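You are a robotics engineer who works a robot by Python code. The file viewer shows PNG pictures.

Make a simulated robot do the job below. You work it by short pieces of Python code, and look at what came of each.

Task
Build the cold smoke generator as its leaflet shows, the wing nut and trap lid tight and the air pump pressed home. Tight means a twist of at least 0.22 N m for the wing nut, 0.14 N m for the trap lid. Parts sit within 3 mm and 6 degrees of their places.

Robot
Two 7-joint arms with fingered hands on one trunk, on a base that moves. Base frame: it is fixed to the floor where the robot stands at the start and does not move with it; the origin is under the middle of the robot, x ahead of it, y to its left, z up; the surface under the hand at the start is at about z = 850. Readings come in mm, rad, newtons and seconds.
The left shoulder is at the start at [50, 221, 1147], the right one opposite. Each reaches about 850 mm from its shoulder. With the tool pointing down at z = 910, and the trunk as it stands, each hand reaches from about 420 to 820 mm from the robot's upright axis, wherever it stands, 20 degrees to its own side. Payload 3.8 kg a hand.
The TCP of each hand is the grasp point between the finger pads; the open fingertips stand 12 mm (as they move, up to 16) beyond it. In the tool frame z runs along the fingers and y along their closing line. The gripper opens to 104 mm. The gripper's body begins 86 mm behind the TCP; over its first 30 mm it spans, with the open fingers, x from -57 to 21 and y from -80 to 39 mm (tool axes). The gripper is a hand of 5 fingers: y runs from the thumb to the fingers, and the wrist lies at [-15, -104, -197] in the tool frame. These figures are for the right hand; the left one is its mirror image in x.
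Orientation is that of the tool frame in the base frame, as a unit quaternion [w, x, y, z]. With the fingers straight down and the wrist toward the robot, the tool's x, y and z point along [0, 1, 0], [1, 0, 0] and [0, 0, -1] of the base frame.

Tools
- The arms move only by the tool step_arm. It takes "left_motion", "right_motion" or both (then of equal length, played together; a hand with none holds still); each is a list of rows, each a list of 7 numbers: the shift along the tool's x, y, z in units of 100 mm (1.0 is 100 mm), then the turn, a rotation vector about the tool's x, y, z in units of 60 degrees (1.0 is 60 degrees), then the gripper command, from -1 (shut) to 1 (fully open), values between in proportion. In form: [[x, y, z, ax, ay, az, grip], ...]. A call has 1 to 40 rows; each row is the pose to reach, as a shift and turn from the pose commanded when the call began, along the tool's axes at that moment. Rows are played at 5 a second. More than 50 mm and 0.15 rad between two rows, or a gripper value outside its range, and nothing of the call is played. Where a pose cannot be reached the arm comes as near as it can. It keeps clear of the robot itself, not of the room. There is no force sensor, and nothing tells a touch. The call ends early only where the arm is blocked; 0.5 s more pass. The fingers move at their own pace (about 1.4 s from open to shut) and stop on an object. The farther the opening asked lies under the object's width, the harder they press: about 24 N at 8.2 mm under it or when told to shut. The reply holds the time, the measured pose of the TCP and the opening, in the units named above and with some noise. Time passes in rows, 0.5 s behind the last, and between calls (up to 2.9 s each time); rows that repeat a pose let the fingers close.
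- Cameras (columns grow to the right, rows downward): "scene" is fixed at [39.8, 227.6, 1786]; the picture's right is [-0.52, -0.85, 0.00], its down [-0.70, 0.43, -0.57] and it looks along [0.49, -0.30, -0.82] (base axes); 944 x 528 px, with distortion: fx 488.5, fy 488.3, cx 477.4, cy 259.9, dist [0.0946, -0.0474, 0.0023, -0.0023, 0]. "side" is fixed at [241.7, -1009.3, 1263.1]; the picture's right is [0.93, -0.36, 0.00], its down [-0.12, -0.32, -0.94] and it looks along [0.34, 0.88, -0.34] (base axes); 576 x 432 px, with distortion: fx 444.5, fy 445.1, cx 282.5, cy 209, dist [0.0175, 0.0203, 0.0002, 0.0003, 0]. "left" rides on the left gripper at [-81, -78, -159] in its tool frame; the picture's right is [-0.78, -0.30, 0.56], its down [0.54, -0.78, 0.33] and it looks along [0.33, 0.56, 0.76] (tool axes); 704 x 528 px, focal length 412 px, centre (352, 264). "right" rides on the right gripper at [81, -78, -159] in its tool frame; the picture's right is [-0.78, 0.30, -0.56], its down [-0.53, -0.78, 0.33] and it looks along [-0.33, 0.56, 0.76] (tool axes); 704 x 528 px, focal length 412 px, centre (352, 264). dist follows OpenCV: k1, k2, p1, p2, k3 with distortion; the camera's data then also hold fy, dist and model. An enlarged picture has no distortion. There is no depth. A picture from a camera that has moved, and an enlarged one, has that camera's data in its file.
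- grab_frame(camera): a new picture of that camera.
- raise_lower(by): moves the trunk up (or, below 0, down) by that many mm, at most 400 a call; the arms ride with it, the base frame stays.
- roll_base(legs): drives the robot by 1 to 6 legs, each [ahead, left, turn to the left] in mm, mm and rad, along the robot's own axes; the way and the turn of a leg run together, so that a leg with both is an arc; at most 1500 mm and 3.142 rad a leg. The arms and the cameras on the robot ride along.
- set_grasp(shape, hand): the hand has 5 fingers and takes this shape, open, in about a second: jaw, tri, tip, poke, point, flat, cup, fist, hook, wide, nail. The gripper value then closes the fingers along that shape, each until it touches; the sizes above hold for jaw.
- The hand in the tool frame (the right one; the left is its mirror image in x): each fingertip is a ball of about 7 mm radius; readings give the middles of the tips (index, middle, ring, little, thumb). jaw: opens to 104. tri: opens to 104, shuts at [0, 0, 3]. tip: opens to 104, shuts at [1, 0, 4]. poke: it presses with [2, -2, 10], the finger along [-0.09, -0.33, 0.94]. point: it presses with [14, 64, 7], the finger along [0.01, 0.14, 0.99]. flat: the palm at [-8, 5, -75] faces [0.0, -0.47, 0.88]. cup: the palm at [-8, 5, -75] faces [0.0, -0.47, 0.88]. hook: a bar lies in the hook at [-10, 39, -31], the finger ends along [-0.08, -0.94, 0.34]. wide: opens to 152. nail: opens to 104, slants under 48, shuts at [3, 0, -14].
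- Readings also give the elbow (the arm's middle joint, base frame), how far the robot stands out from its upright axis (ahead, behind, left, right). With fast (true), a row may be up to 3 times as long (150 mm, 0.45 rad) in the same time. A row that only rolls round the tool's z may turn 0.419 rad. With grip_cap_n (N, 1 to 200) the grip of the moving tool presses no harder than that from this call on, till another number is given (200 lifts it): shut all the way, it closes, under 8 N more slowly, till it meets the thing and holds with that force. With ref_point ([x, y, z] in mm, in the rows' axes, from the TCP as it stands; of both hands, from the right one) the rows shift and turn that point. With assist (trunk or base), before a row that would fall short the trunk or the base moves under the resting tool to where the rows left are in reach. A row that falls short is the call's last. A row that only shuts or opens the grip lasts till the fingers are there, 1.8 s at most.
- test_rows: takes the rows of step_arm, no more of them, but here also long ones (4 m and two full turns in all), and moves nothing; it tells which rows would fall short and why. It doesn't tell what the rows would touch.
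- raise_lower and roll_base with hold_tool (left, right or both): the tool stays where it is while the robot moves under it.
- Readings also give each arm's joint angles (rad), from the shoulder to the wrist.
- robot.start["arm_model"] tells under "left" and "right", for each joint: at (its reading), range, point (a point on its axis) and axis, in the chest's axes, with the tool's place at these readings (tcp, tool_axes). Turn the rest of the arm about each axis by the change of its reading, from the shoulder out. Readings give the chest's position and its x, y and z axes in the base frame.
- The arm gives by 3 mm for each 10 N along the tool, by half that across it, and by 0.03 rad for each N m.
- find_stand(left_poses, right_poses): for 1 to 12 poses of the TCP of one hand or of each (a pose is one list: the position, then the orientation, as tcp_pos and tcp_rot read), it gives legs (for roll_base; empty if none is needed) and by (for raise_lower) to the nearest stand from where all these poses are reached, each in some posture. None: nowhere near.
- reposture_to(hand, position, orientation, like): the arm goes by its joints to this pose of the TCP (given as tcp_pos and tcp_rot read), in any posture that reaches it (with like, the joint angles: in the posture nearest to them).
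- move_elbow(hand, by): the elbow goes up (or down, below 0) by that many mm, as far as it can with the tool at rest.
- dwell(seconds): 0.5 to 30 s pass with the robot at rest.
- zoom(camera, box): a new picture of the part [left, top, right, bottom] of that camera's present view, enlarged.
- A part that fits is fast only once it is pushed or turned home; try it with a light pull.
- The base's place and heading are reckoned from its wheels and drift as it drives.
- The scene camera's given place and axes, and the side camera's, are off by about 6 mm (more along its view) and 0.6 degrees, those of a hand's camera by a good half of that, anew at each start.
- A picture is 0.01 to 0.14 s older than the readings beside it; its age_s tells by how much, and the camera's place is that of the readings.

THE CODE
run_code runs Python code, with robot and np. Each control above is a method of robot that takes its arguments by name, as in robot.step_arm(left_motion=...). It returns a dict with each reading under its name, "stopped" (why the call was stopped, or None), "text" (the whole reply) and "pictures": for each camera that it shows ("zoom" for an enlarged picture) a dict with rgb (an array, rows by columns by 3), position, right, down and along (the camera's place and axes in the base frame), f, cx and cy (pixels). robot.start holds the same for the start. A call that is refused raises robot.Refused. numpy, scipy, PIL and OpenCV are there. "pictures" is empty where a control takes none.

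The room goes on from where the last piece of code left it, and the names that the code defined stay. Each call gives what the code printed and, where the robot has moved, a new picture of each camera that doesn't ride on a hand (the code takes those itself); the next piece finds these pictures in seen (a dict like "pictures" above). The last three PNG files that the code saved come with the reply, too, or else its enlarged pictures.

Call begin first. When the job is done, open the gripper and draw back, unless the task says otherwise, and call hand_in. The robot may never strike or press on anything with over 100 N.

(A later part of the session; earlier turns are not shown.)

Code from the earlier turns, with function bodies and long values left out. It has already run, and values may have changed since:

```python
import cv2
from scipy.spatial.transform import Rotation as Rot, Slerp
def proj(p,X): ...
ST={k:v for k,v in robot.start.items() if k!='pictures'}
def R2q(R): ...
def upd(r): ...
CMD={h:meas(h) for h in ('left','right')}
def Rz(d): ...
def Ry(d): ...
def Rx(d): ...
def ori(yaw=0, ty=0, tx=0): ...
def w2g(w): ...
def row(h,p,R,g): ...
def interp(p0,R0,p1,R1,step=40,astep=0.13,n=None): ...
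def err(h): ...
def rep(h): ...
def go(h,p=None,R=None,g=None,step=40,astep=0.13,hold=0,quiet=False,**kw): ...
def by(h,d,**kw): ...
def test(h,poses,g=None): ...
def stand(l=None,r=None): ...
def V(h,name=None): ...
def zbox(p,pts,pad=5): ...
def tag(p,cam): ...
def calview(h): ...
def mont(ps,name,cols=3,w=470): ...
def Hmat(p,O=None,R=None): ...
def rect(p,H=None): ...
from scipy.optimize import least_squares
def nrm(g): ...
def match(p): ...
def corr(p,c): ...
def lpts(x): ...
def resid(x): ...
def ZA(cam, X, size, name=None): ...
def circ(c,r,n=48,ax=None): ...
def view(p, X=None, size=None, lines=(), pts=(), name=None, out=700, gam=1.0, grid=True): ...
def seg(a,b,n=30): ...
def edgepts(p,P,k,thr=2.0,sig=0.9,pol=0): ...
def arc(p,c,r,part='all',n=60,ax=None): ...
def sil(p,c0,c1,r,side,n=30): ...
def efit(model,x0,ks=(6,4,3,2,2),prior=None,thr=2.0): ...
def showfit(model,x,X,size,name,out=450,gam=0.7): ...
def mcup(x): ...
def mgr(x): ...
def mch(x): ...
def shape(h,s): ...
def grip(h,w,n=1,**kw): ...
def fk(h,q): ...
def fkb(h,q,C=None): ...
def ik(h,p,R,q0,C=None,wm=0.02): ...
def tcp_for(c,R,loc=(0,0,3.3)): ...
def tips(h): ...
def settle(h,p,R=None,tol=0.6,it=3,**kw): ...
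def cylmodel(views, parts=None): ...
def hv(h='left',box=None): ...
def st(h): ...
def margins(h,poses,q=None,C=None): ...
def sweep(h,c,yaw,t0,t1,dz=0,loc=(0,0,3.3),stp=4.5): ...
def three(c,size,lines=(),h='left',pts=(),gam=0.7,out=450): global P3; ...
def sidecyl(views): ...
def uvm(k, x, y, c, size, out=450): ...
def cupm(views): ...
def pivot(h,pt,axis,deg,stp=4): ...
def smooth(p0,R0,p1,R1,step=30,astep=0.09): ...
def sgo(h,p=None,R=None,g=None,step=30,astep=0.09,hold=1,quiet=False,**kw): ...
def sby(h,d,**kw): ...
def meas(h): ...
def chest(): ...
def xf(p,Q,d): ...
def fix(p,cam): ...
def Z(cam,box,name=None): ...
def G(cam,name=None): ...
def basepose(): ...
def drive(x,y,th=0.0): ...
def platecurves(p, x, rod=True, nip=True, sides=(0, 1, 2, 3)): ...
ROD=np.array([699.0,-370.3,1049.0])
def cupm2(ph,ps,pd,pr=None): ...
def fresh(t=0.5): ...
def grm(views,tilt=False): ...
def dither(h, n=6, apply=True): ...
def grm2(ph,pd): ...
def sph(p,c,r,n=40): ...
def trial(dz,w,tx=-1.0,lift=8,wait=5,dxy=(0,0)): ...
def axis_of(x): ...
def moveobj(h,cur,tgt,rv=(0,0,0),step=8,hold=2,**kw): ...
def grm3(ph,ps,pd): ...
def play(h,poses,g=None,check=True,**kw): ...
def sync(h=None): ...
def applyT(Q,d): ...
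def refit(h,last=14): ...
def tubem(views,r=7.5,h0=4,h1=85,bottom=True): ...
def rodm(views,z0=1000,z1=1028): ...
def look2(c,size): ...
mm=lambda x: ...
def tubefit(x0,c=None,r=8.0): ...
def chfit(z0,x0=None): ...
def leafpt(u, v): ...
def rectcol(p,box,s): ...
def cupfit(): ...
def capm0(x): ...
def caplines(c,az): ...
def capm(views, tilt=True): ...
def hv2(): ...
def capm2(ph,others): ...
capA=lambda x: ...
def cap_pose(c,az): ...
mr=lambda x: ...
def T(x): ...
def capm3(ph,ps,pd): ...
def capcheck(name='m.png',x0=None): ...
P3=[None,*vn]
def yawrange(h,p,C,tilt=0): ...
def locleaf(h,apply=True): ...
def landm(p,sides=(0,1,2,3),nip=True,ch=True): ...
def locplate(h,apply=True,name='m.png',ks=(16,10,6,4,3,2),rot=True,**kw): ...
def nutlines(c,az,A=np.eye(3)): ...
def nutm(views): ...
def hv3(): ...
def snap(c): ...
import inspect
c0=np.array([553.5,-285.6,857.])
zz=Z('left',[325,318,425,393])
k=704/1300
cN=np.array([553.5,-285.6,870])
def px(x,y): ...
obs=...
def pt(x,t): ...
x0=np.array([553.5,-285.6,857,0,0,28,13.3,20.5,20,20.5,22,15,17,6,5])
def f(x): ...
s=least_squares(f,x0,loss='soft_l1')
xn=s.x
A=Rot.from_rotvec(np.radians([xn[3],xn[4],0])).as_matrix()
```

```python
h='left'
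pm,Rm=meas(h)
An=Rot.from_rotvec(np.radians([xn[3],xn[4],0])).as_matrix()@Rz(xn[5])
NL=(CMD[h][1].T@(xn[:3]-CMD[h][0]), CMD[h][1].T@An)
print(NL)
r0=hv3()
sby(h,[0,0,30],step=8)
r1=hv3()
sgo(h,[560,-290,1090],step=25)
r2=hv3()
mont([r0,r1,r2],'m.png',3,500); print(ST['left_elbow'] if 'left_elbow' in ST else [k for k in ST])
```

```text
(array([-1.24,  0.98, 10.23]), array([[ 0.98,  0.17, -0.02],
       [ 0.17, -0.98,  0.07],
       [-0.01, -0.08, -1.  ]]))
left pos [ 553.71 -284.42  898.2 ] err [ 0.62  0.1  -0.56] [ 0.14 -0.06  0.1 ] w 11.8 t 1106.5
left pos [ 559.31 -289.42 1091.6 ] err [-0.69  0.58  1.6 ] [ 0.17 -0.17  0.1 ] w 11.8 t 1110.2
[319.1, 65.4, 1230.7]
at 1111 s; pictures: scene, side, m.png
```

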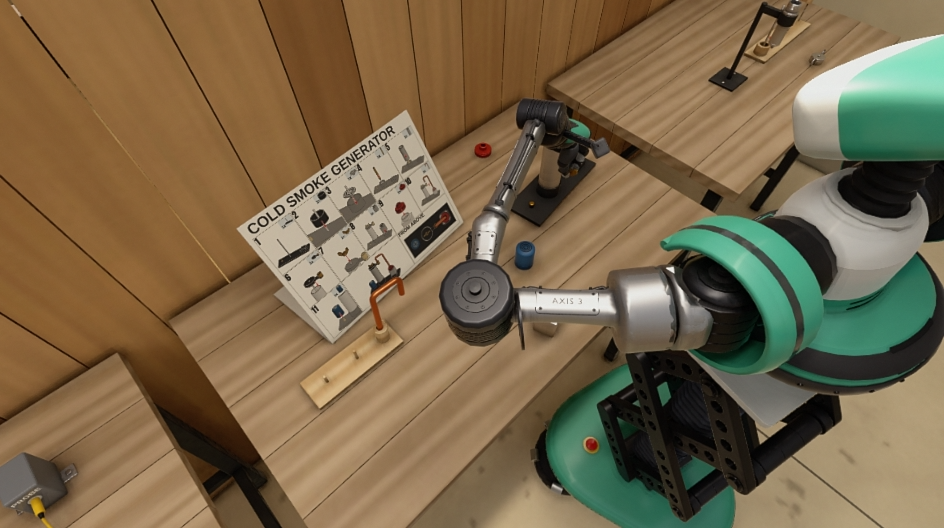

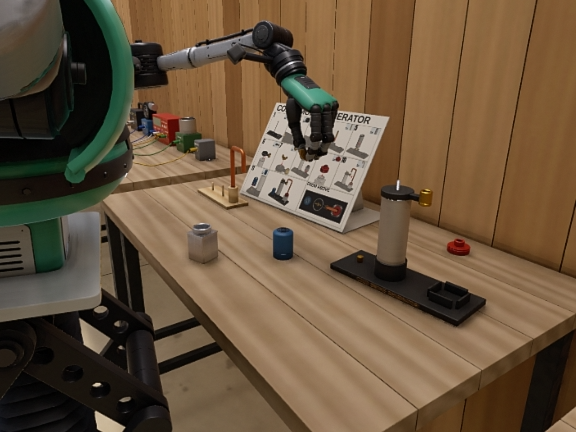

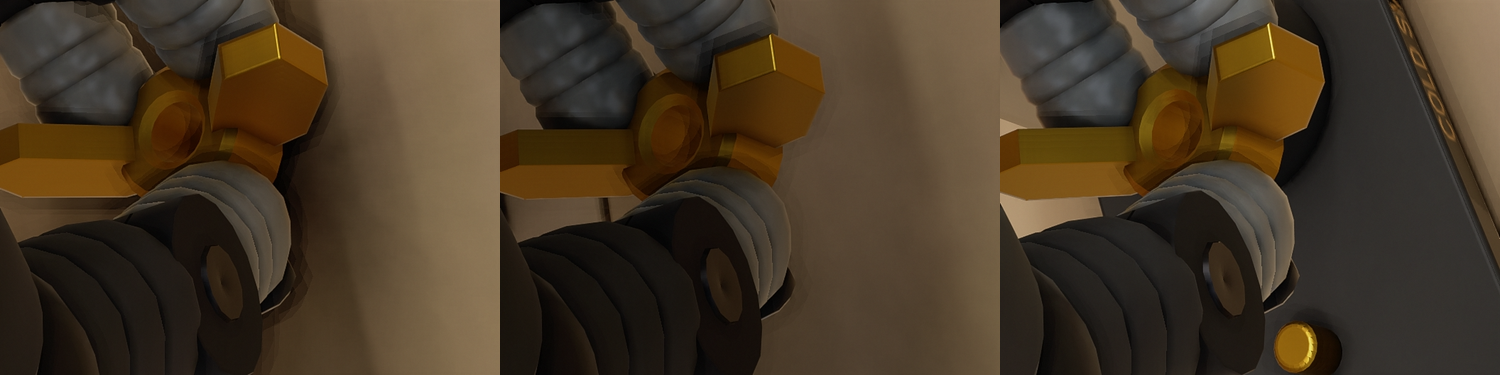

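```python
def nutpose(c,az):
    R=Rz(az)@NL[1].T; return np.array(c,float)-R@NL[0],R
def nutnow():
    p,R=CMD[h]; A=R@NL[1]; return p+R@NL[0],A
p,R=nutpose([*ROD[:2],1075],80); print(p,R)
sgo(h,p,R,step=25)
p,R=nutpose([*ROD[:2],1060],80); sgo(h,p,R,step=6)
c,A=nutnow()
mont(three(c+[0,0,2],70,lines=nutlines(c,0,A)+[circ([*ROD[:2],1049],3,16)],out=600,gam=.6),'m.png',3,600)
```

```text
[ 697.25 -368.81 1085.09] [[ 0.    1.    0.07]
 [ 1.    0.   -0.02]
 [-0.02  0.07 -1.  ]]
left pos [ 698.08 -369.61 1084.9 ] err [ 0.82 -0.8  -0.19] [-0.36 -0.1  -0.09] w 11.7 t 1117.5
left pos [ 696.88 -370.11 1070.6 ] err [-0.38 -1.3   0.51] [-0.35 -0.1  -0.25] w 11.4 t 1119.0
at 1121 s; pictures: scene, side, m.png
```

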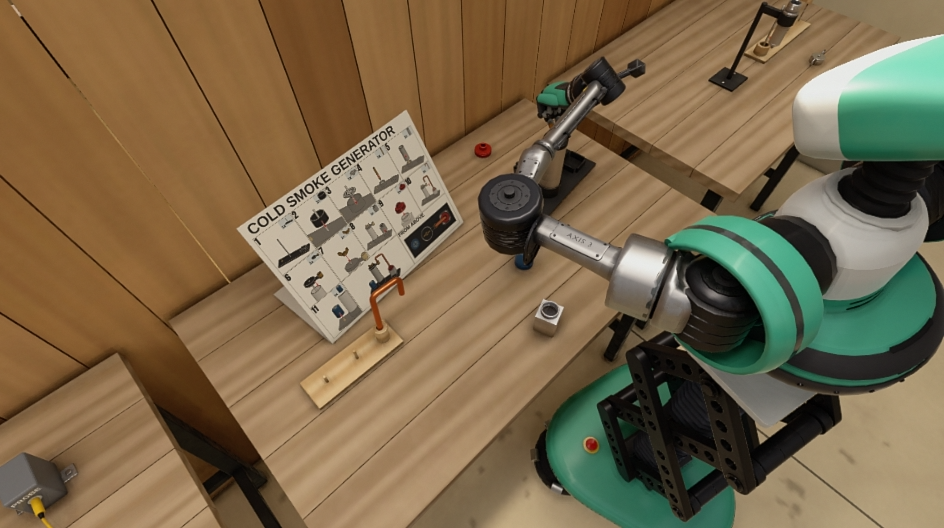

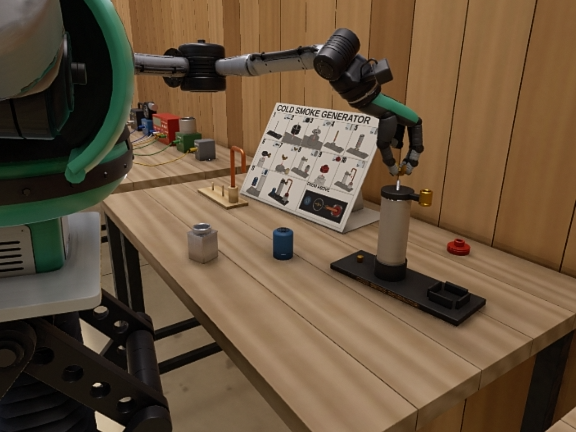

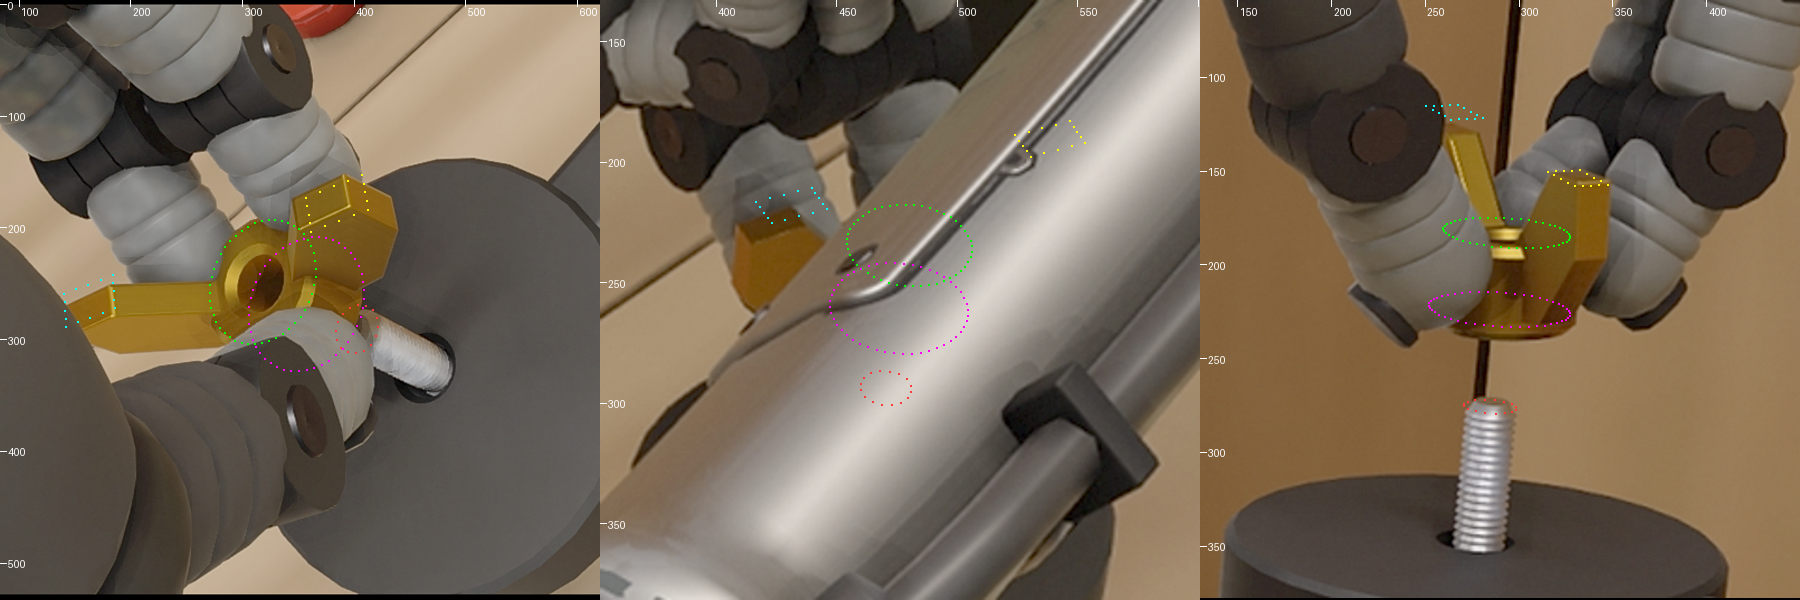

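```python
WP=[(5,10),(13,20),(19.8,20),(19.8,11),(11.8,1.6)]
def brassmask(p):
    if 'bm' not in p:
        hsv=cv2.cvtColor(p['rgb'],cv2.COLOR_RGB2HSV); m=(hsv[...,1]>190)&(hsv[...,0]>12)&(hsv[...,0]<32)&(hsv[...,2]>45)
        p['bm']=m
    return p['bm']
def nutedges(p,x):
    A=Rot.from_rotvec(np.radians([x[3],x[4],0])).as_matrix(); c=np.array(x[:3]); B=A@Rz(x[5]); o=[]
    cam=B.T@(np.array(p['position'])-c)
    for s in(1,-1):
        n=len(WP)
        vis=[]
        for i in range(n-1):
            a,b=np.array(WP[i]),np.array(WP[i+1]); d=b-a; nr=np.array([-d[1],d[0]]); vis.append(nr@(np.array([s*cam[0],cam[2]])-a)>0)
        for v in(2,-2):
            sv=(cam[1]-v)*v>0
            for i in range(n-1):
                a=np.array([s*WP[i][0],v,WP[i][1]]); b=np.array([s*WP[i+1][0],v,WP[i+1][1]])
                o.append((c+seg(a*.85+b*.15,a*.15+b*.85,6)@B.T, sv or vis[i]))
        for i in range(1,n-1):
            a=np.array([s*WP[i][0],2,WP[i][1]]); b=a*[1,-1,1]
            o.append((c+seg(a*.8+b*.2,a*.2+b*.8,3)@B.T, vis[i-1] or vis[i]))
    o.append((arc(p,c+A[:,2]*10,4.2,'all',ax=A,n=16),cam[2]/np.linalg.norm(cam)>0.5))
    o.append((arc(p,c,7.4,(-50,50),ax=A,n=10),True))
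    return o
def nutm2(views,x0,rad=1.0):
    sel=[]
    for p in views:
        M=brassmask(p); r=int(rad*p['f']/np.linalg.norm(np.array(x0[:3])-p['position']))+1
        D=cv2.dilate(M.astype(np.uint8),np.ones((2*r+1,2*r+1),np.uint8)); s=[]
        for P,v in nutedges(p,x0):
            uv=np.round(proj(p,P)).astype(int); ins=(uv[:,0]>8)&(uv[:,1]>8)&(uv[:,0]<D.shape[1]-8)&(uv[:,1]<D.shape[0]-8)
            s.append(bool(v) and ins.all() and D[uv[:,1],uv[:,0]].mean()>0.8)
        sel.append(s)
    def m(x):
        return [(p,P) for p,s in zip(views,sel) for (P,v),k in zip(nutedges(p,x),s) if k]
    return m
x0=np.r_[c+[0.3,0,-1.3],0,-2,80]
m=nutm2(P3,x0,1.5); x=efit(m,x0,ks=(10,7,5,3)); m=nutm2(P3,x,0.6); x=efit(m,x,ks=(5,3,2,2))
showfit(m,x,c+[0,0,5],60,'m.png',out=600,gam=.6)
for sub in ([0],[2],[1,2]):
    efit(nutm2([P3[i] for i in sub],x,.6),x,ks=(4,3,2),prior=[3,3,3,10,10,10])
```

```text
fit [ 700.51 -369.42 1058.96   -3.36   -1.08   81.93] med res 0.51 n 200
fit [ 700.49 -369.43 1059.02   -3.27   -1.26   81.98] med res 0.45 n 197
fit [ 699.66 -370.23 1060.42   -3.56   -1.5    81.73] med res 0.29 n 108
fit [ 685.42 -390.11 1064.96   -4.2     1.04   80.43] med res 0.26 n 87
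fit [ 700.52 -369.66 1059.11   -3.92   -0.07   81.35] med res 0.24 n 106
at 1121 s; pictures: m.png
```

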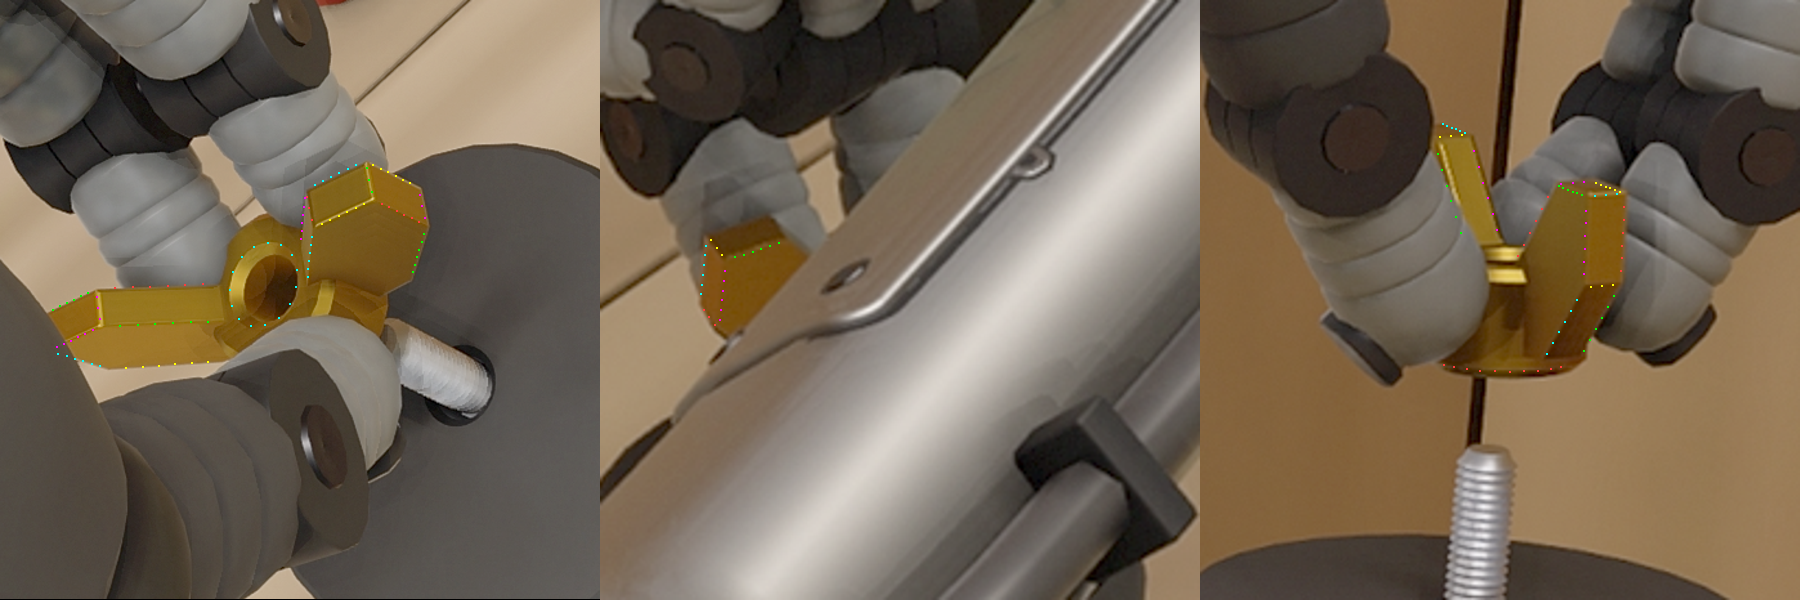

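```python
def setNL(x):
    global NL
    An=Rot.from_rotvec(np.radians([x[3],x[4],0])).as_matrix()@Rz(x[5])
    NL=(CMD[h][1].T@(x[:3]-CMD[h][0]), CMD[h][1].T@An); print('NL',NL[0])
def nutfit(use=(0,1,2),size=60,ks=(8,5,3)):
    c,A=nutnow(); az=np.degrees(np.arctan2(A[1,0],A[0,0])); rv=np.degrees(Rot.from_matrix(A@Rz(-az)).as_rotvec())
    three(c+[0,0,2],70); x0=np.r_[c,rv[:2],az]; V=[P3[i] for i in use]
    x=efit(nutm2(V,x0,1.5),x0,ks=ks,prior=[5,5,5,10,10,10]); m=nutm2(V,x,.6); x=efit(m,x,ks=(4,3,2,2),prior=[5,5,5,10,10,10])
    mont([view(q,c+[0,0,2],size,lines=[P for p,P in m(x) if p is q]+[seg([*ROD[:2],1035],[*ROD[:2],1085],26)],out=600,gam=.6,grid=False) for q in P3],'m.png',3,600)
    return x
setNL(x)
p,R=nutpose([*ROD[:2],1053],82); sgo(h,p,R,step=3,hold=2)
x=nutfit()
```

```text
NL [-0.35  2.4  11.29]
left pos [ 694.68 -369.71 1064.4 ] err [-1.33  0.6   0.24] [-0.07 -0.22 -0.16] w 11.4 t 1124.2
fit [ 698.78 -369.53 1053.08   -0.11    0.62   81.26] med res 0.52 n 201
fit [ 698.89 -369.35 1053.05    0.2     0.37   81.38] med res 0.41 n 203
at 1126 s; pictures: scene, side, m.png
```

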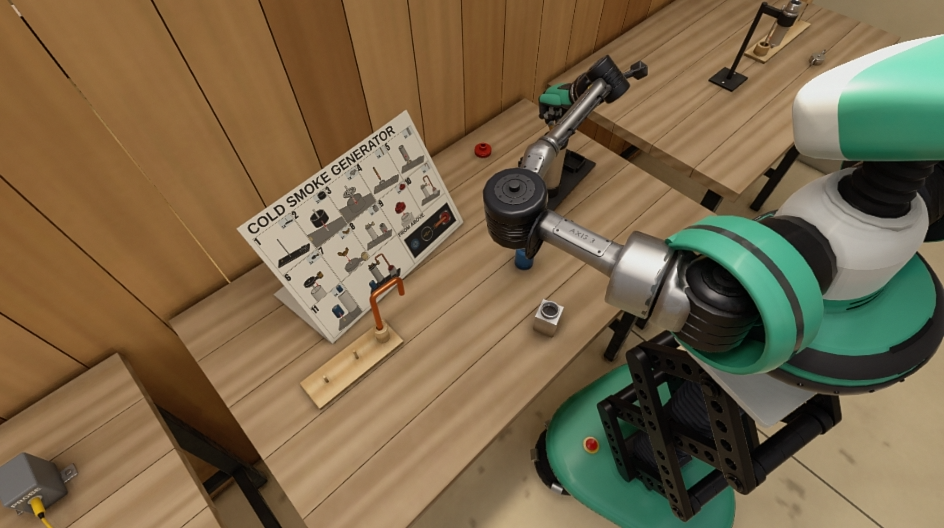

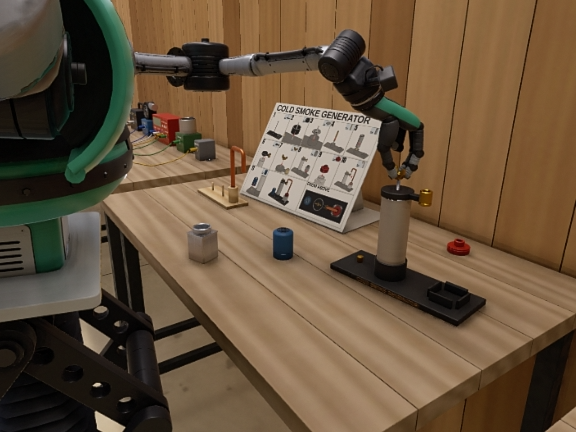

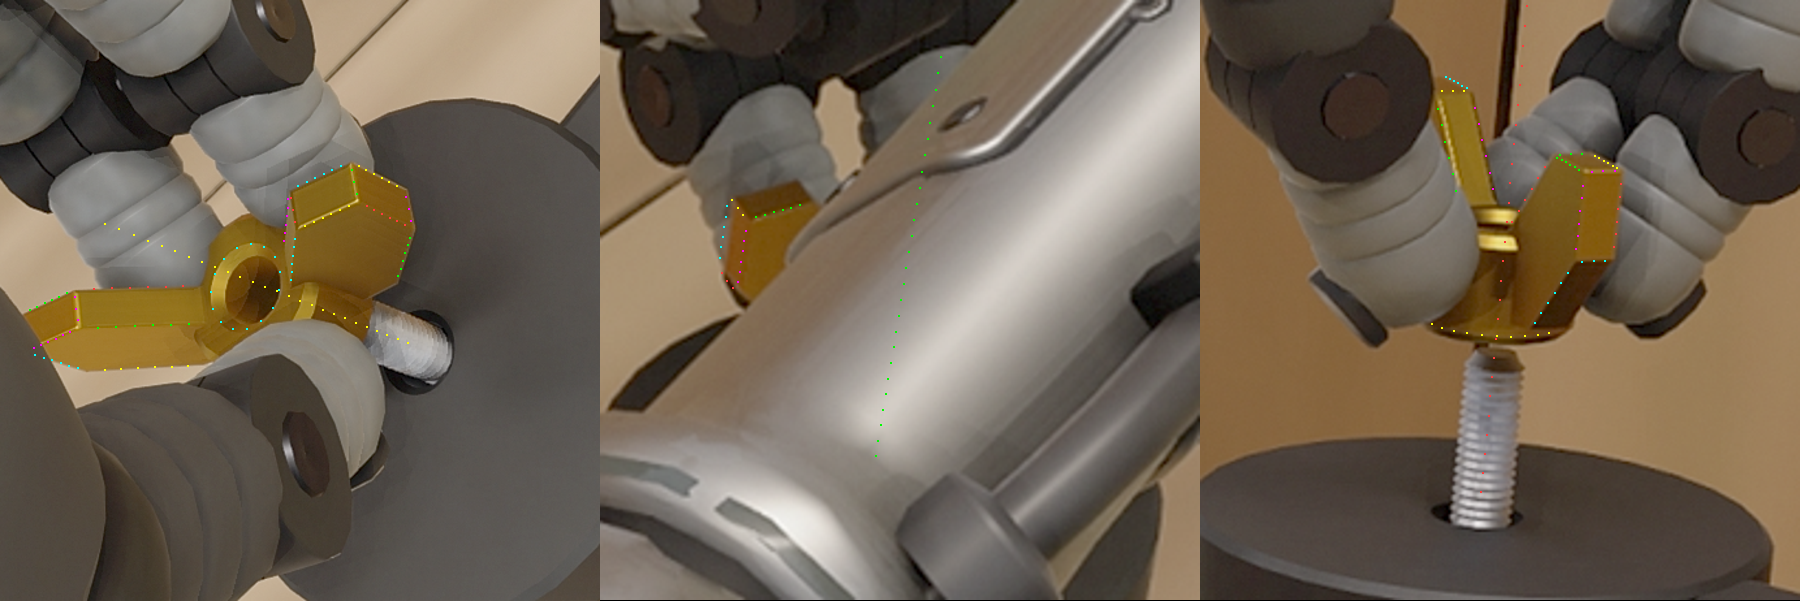

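```python
setNL(x)
p,R=nutpose([*ROD[:2],1051],81.4); sgo(h,p,R,step=2,hold=1)
ims=[]
for z in (1048,1046,1044):
    p,R=nutpose([*ROD[:2],z],81.4); go(h,p,R,step=1,hold=1)
    ims+=[hv3(),ZA('side',[*ROD[:2],1050],60)]
mont(ims[0::2]+ims[1::2],'m.png',3,560)
```

```text
NL [ 0.6   2.29 11.27]
left pos [ 695.58 -372.31 1062.8 ] err [-0.47 -1.09  0.71] [ 0.14  0.15 -0.18] w 11.7 t 1128.9
left pos [ 696.38 -370.91 1060.5 ] err [0.33 0.31 1.41] [ 0.05  0.23 -0.1 ] w 11.6 t 1130.3
left pos [ 696.58 -371.71 1056.3 ] err [ 0.53 -0.49 -0.79] [ 0.14  0.15 -0.26] w 11.0 t 1132.4
left pos [ 694.68 -371.51 1055.7 ] err [-1.37 -0.29  0.61] [ 0.14  0.15 -0.26] w 10.9 t 1134.5
at 1135 s; pictures: scene, side, m.png
```

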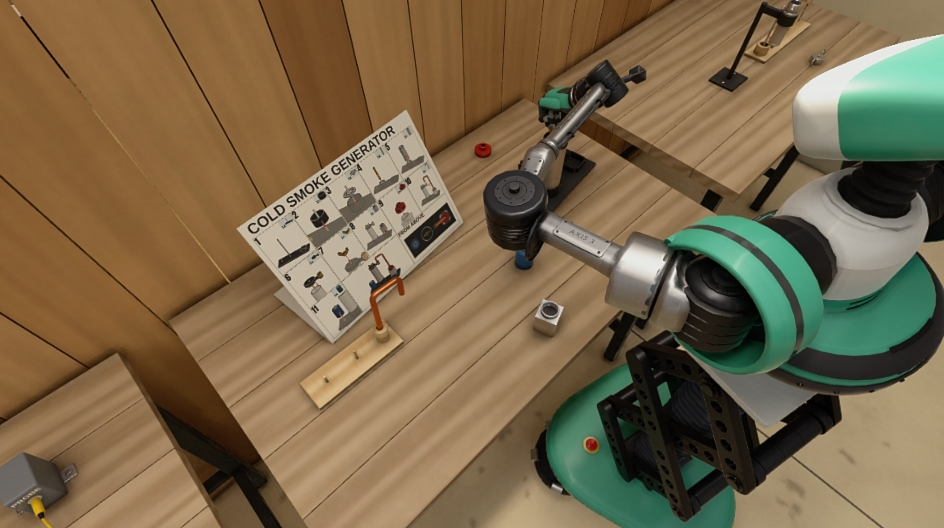

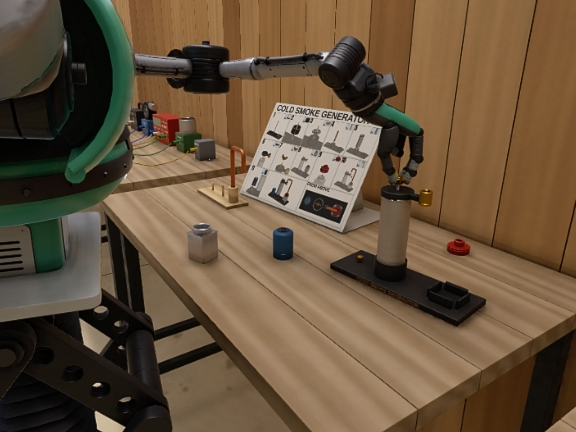

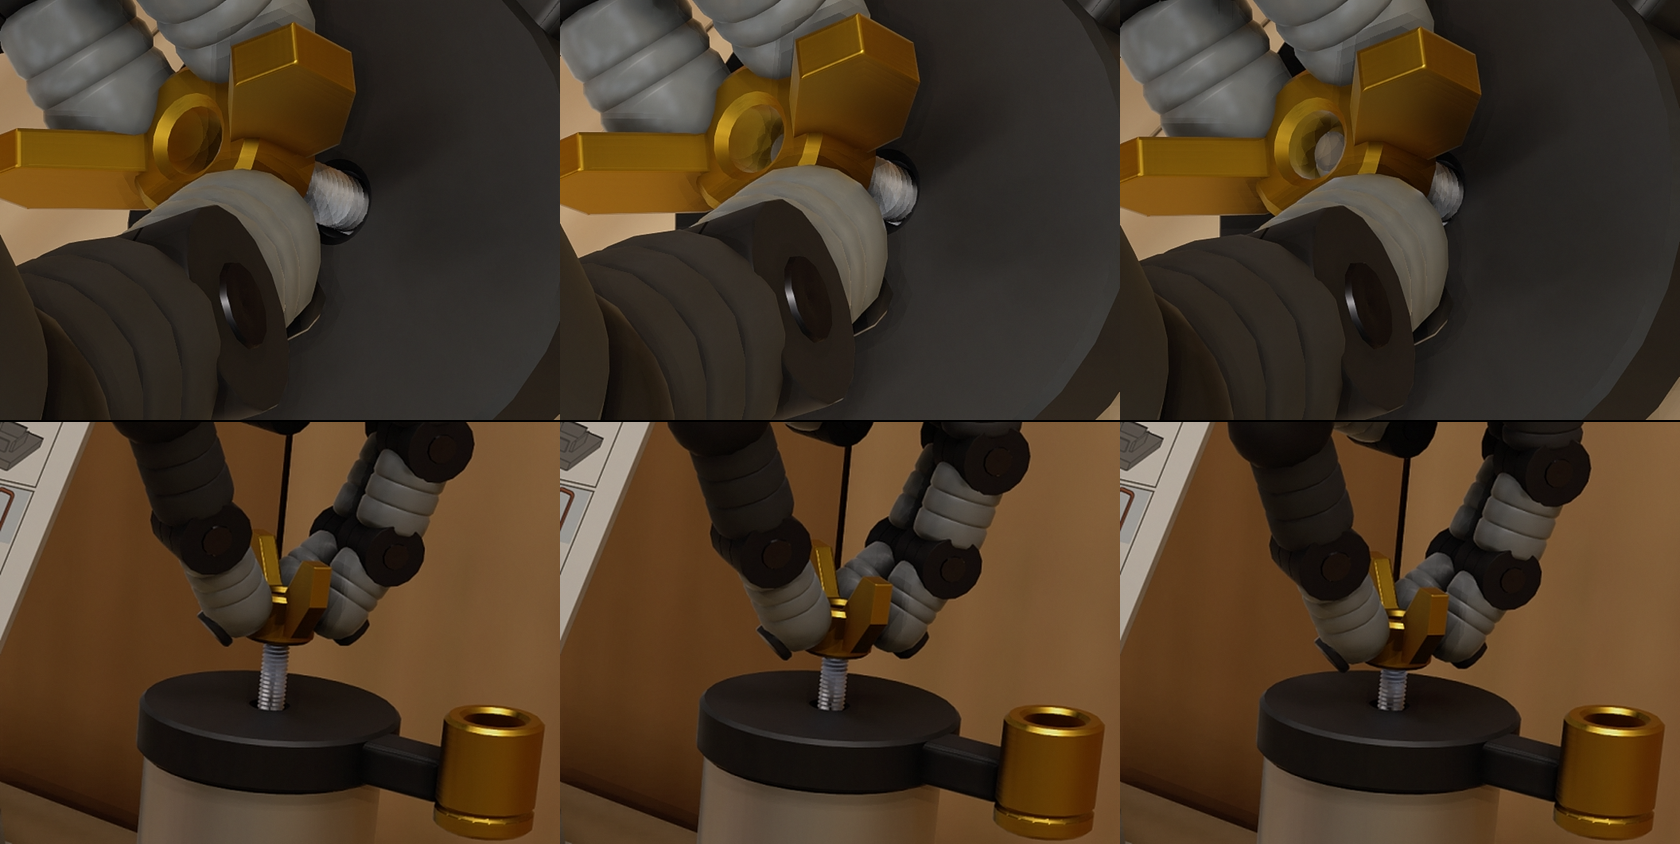

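```python
for z in (1042,1040,1038):
    p,R=nutpose([*ROD[:2],z],81.4); go(h,p,R,step=1,hold=1)
    x=nutfit()
    if x[2]>z+1.2: break
```

```text
left pos [ 695.58 -372.31 1052.4 ] err [-0.47 -1.09 -0.69] [ 0.14  0.15 -0.26] w 10.9 t 1138.4
fit [ 698.16 -370.6  1041.82    1.38    3.81   80.33] med res 0.78 n 187
fit [ 698.4  -370.54 1041.6     1.34    2.72   80.34] med res 0.52 n 155
left pos [ 695.38 -372.01 1050.4 ] err [-0.67 -0.79 -0.69] [ 0.13  0.31 -0.09] w 11.3 t 1142.9
fit [ 698.26 -370.76 1039.84    0.73    2.73   79.47] med res 0.5 n 206
fit [ 698.25 -370.84 1039.85    0.55    2.67   79.46] med res 0.47 n 185
left pos [ 695.18 -371.01 1048.7 ] err [-0.87  0.21 -0.39] [ 0.14  0.15 -0.18] w 11.3 t 1147.6
fit [ 698.81 -369.84 1037.64    0.92    2.32   79.94] med res 0.72 n 156
fit [ 698.88 -369.74 1037.63    1.1     2.12   80.15] med res 0.47 n 145
at 1149 s; pictures: scene, side, m.png
```

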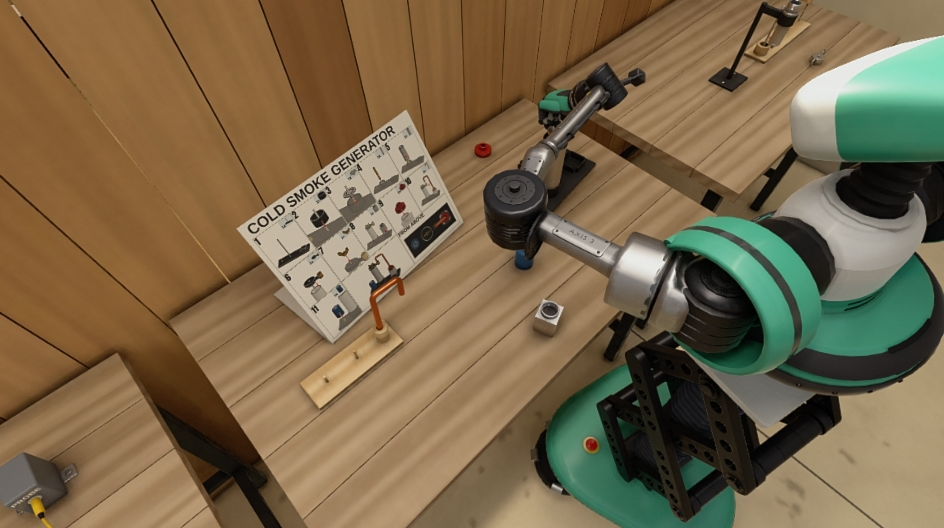

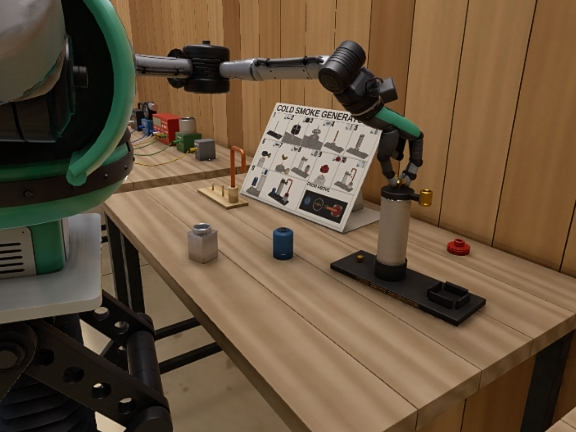

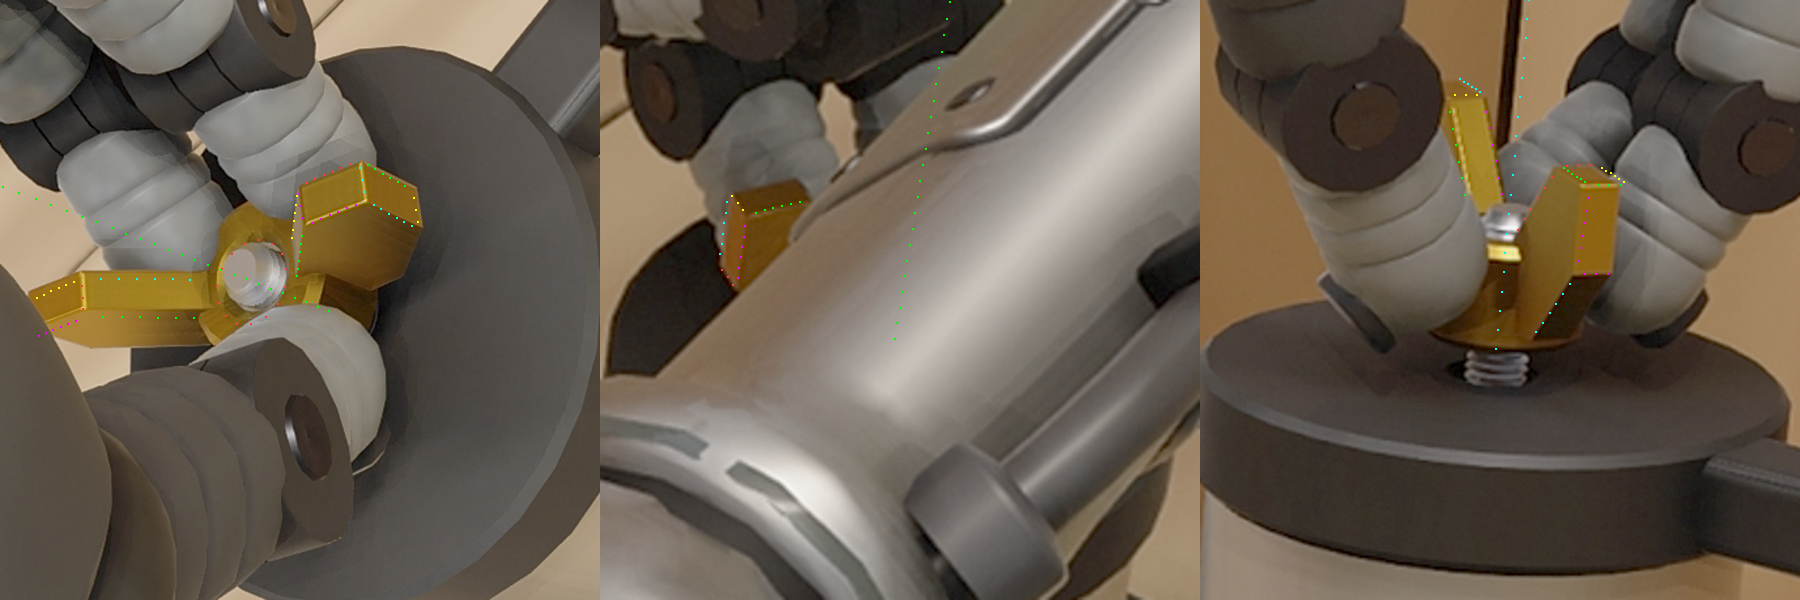

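```python
ims=[]
for z in (1036.5,1035,1033.8):
    p,R=nutpose([*ROD[:2],z],81.4); go(h,p,R,step=1,hold=1)
    x=nutfit(); ims.append(view(P3[2],[*ROD[:2],1040],45,out=560,gam=.6))
    if x[2]>z+1.0: break
mont(ims,'m2.png',3,560)
```

```text
left pos [ 695.18 -371.11 1048.6 ] err [-0.87  0.11  1.01] [ 0.13 -0.01 -0.1 ] w 11.3 t 1152.2
fit [ 698.67 -370.03 1037.52    0.68    2.83   79.7 ] med res 0.66 n 171
fit [ 698.85 -369.94 1037.6     0.81    2.39   79.66] med res 0.34 n 148
at 1154 s; pictures: scene, side, m.png, m2.png
```

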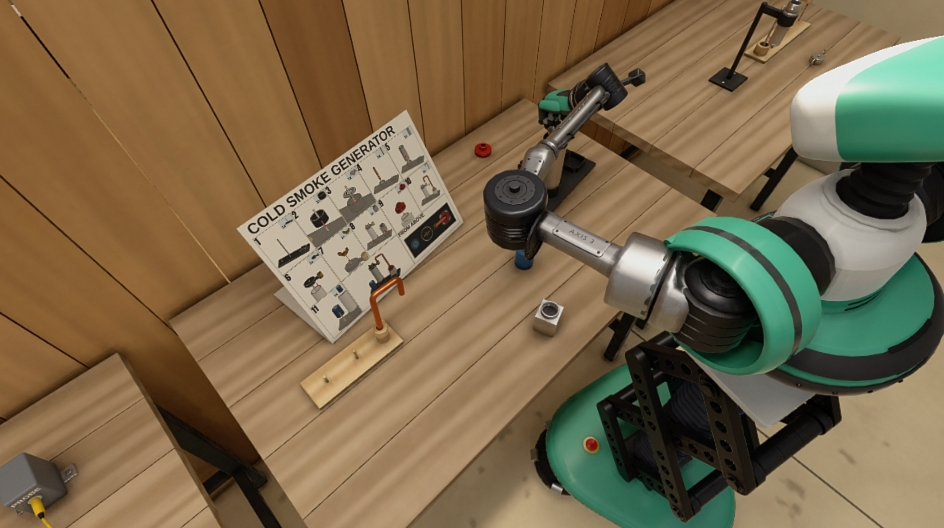

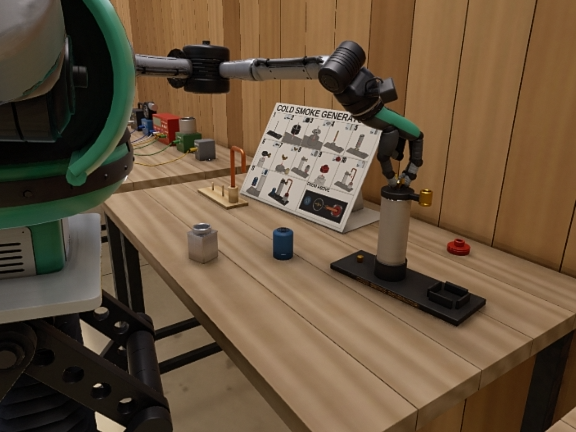

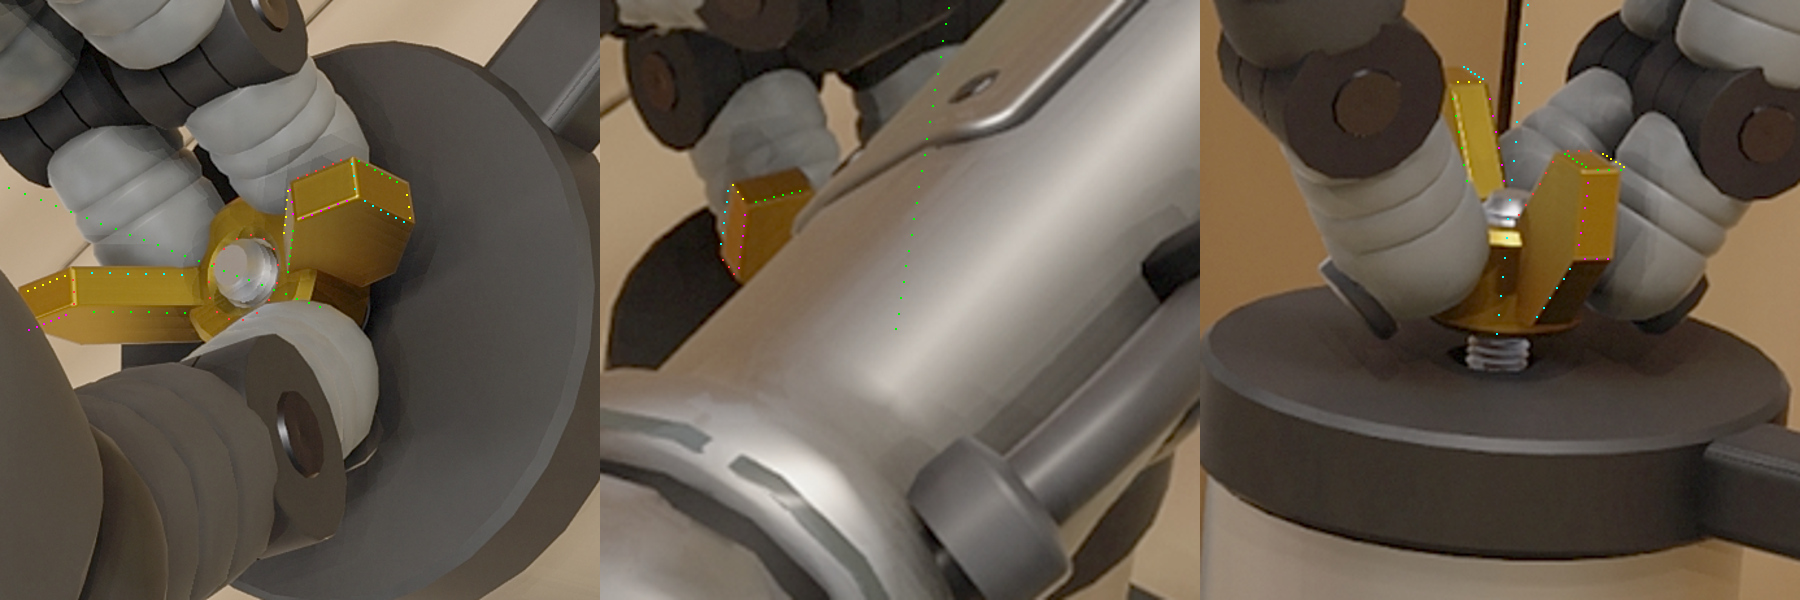

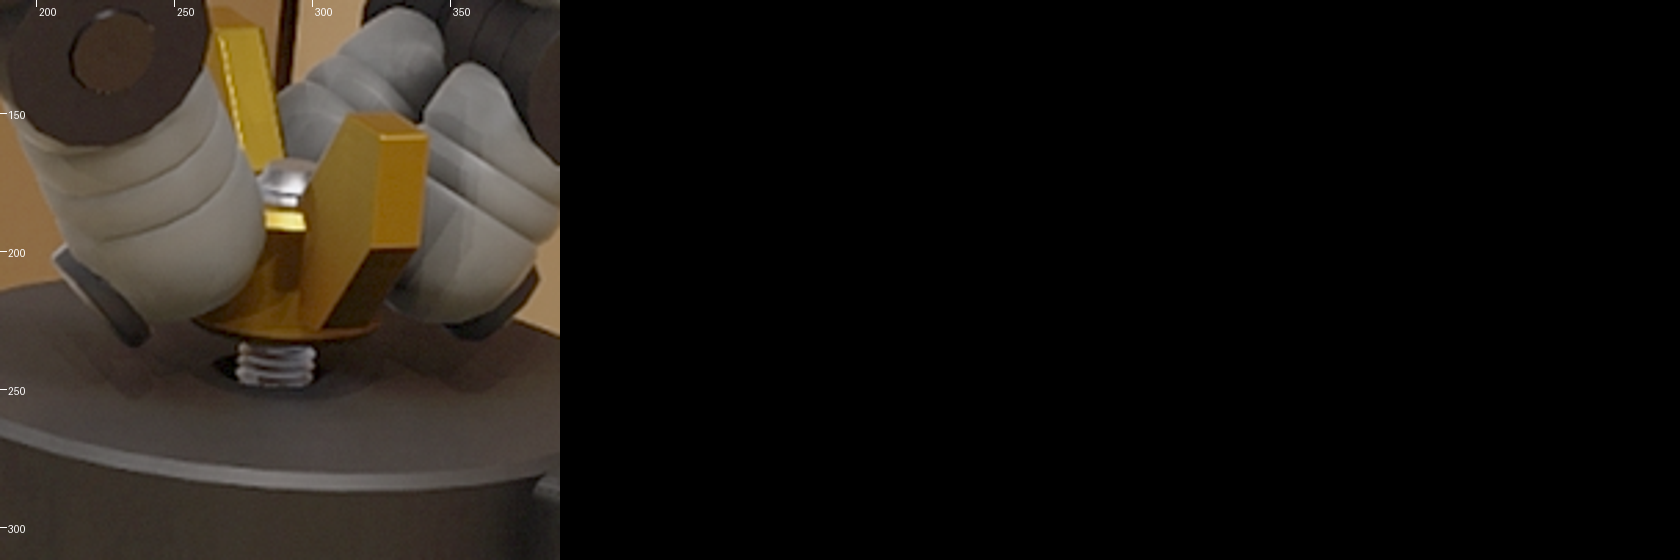

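```python
def turnnut(a0,a1,z0,z1,stp=6):
    n=int(np.ceil(abs(a1-a0)/stp)); ps=[nutpose([*ROD[:2],z],a) for a,z in zip(np.linspace(a0,a1,n+1)[1:],np.linspace(z0,z1,n+1)[1:])]
    ok=play(h,ps+[ps[-1]]); rep(h); return ok
turnnut(81.4,36,1036.5,1036.0)
x=nutfit(); i1=view(P3[2],[*ROD[:2],1040],45,out=560,gam=.6)
```

```text
left pos [ 696.18 -370.71 1047.9 ] err [-0.09 -1.87  0.81] [-0.22 -0.4  -0.09] w 11.3 t 1158.1
fit [ 698.82 -369.67 1037.86    1.44   -0.92   34.65] med res 0.56 n 206
fit [ 698.94 -369.7  1037.92    1.23   -1.35   34.74] med res 0.44 n 197
at 1160 s; pictures: scene, side, m.png
```

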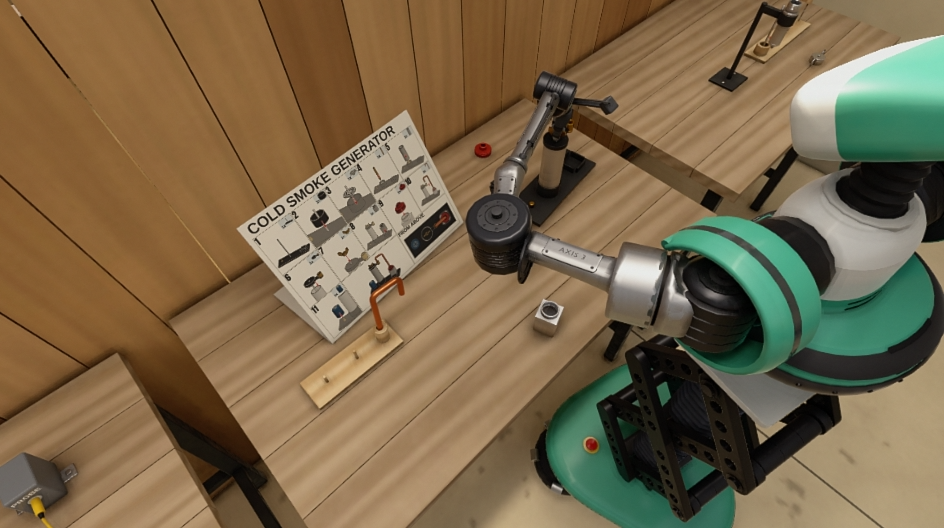

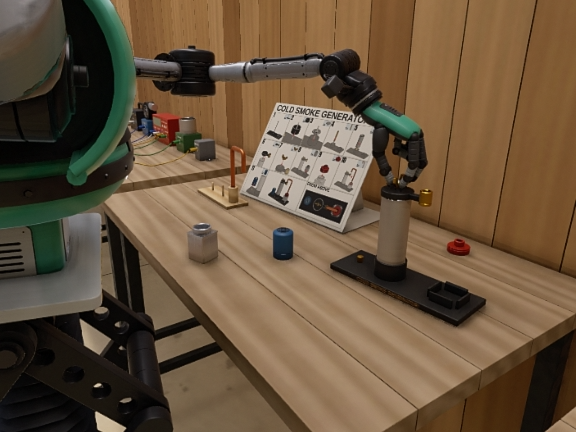

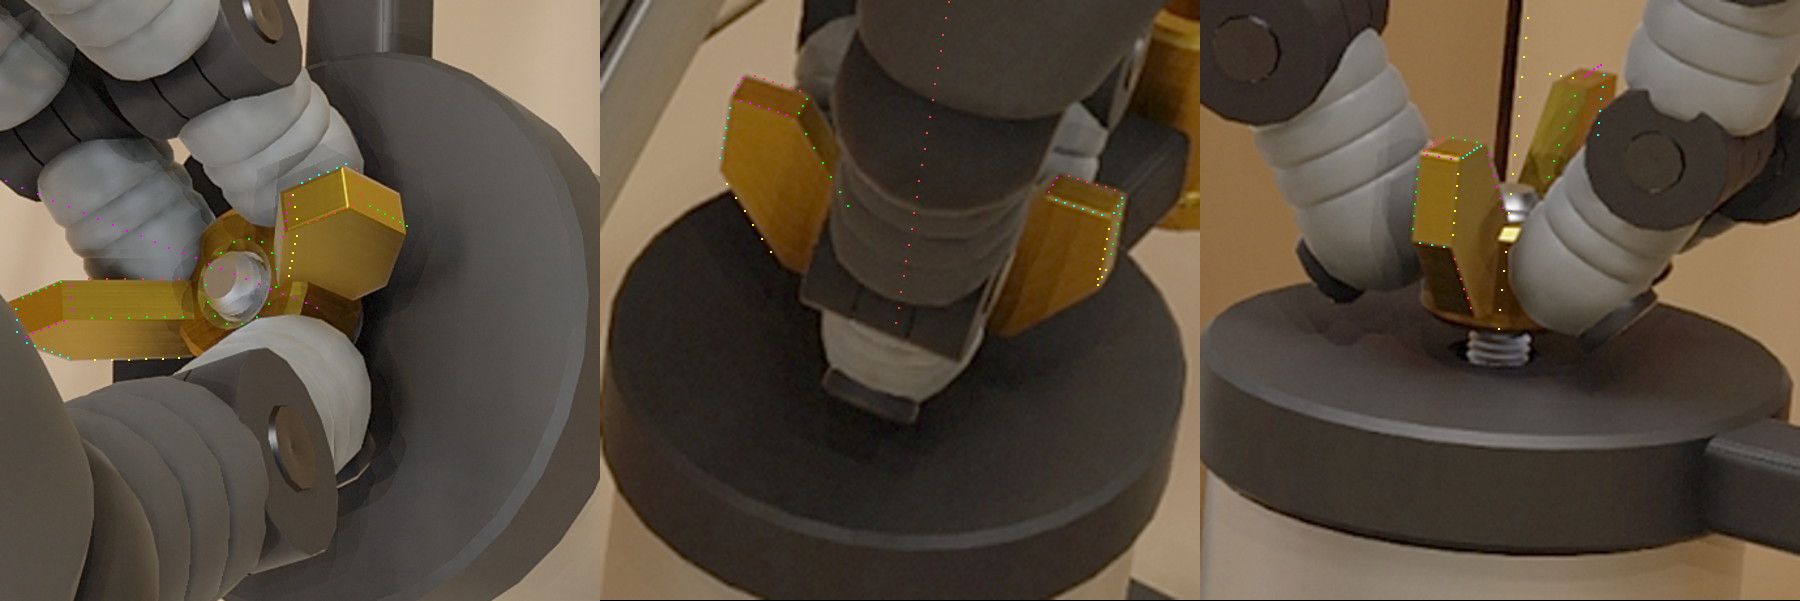

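```python
print(test(h,[nutpose([*ROD[:2],1035.5],a) for a in (20,5,-10,-20,-30,-40)]))
turnnut(36,-25,1036.0,1035.3)
x=nutfit(); i2=view(P3[2],[*ROD[:2],1040],45,out=560,gam=.6)
mont([ims[0],i1,i2],'m2.png',3,560)
```

```text
every row is in reach
left fingertips at the last pose, as now bent (base frame): [[687.0, -373.0, 1043.0], [702.0, -382.0, 1045.0], [724.0, -373.0, 1112.0], [734.0, -378.0, 1117.0], [705.0, -359.0, 1044.0]]
left pos [ 699.28 -369.71 1047.6 ] err [ 0.33 -2.5   1.21] [-0.45 -0.17 -0.11] w 10.5 t 1165.1
fit [ 699.57 -369.52 1037.63   -0.2    -1.43  -25.54] med res 0.73 n 178
fit [ 699.72 -369.79 1037.93   -1.61   -1.86  -25.  ] med res 0.48 n 173
at 1167 s; pictures: scene, side, m.png, m2.png
```

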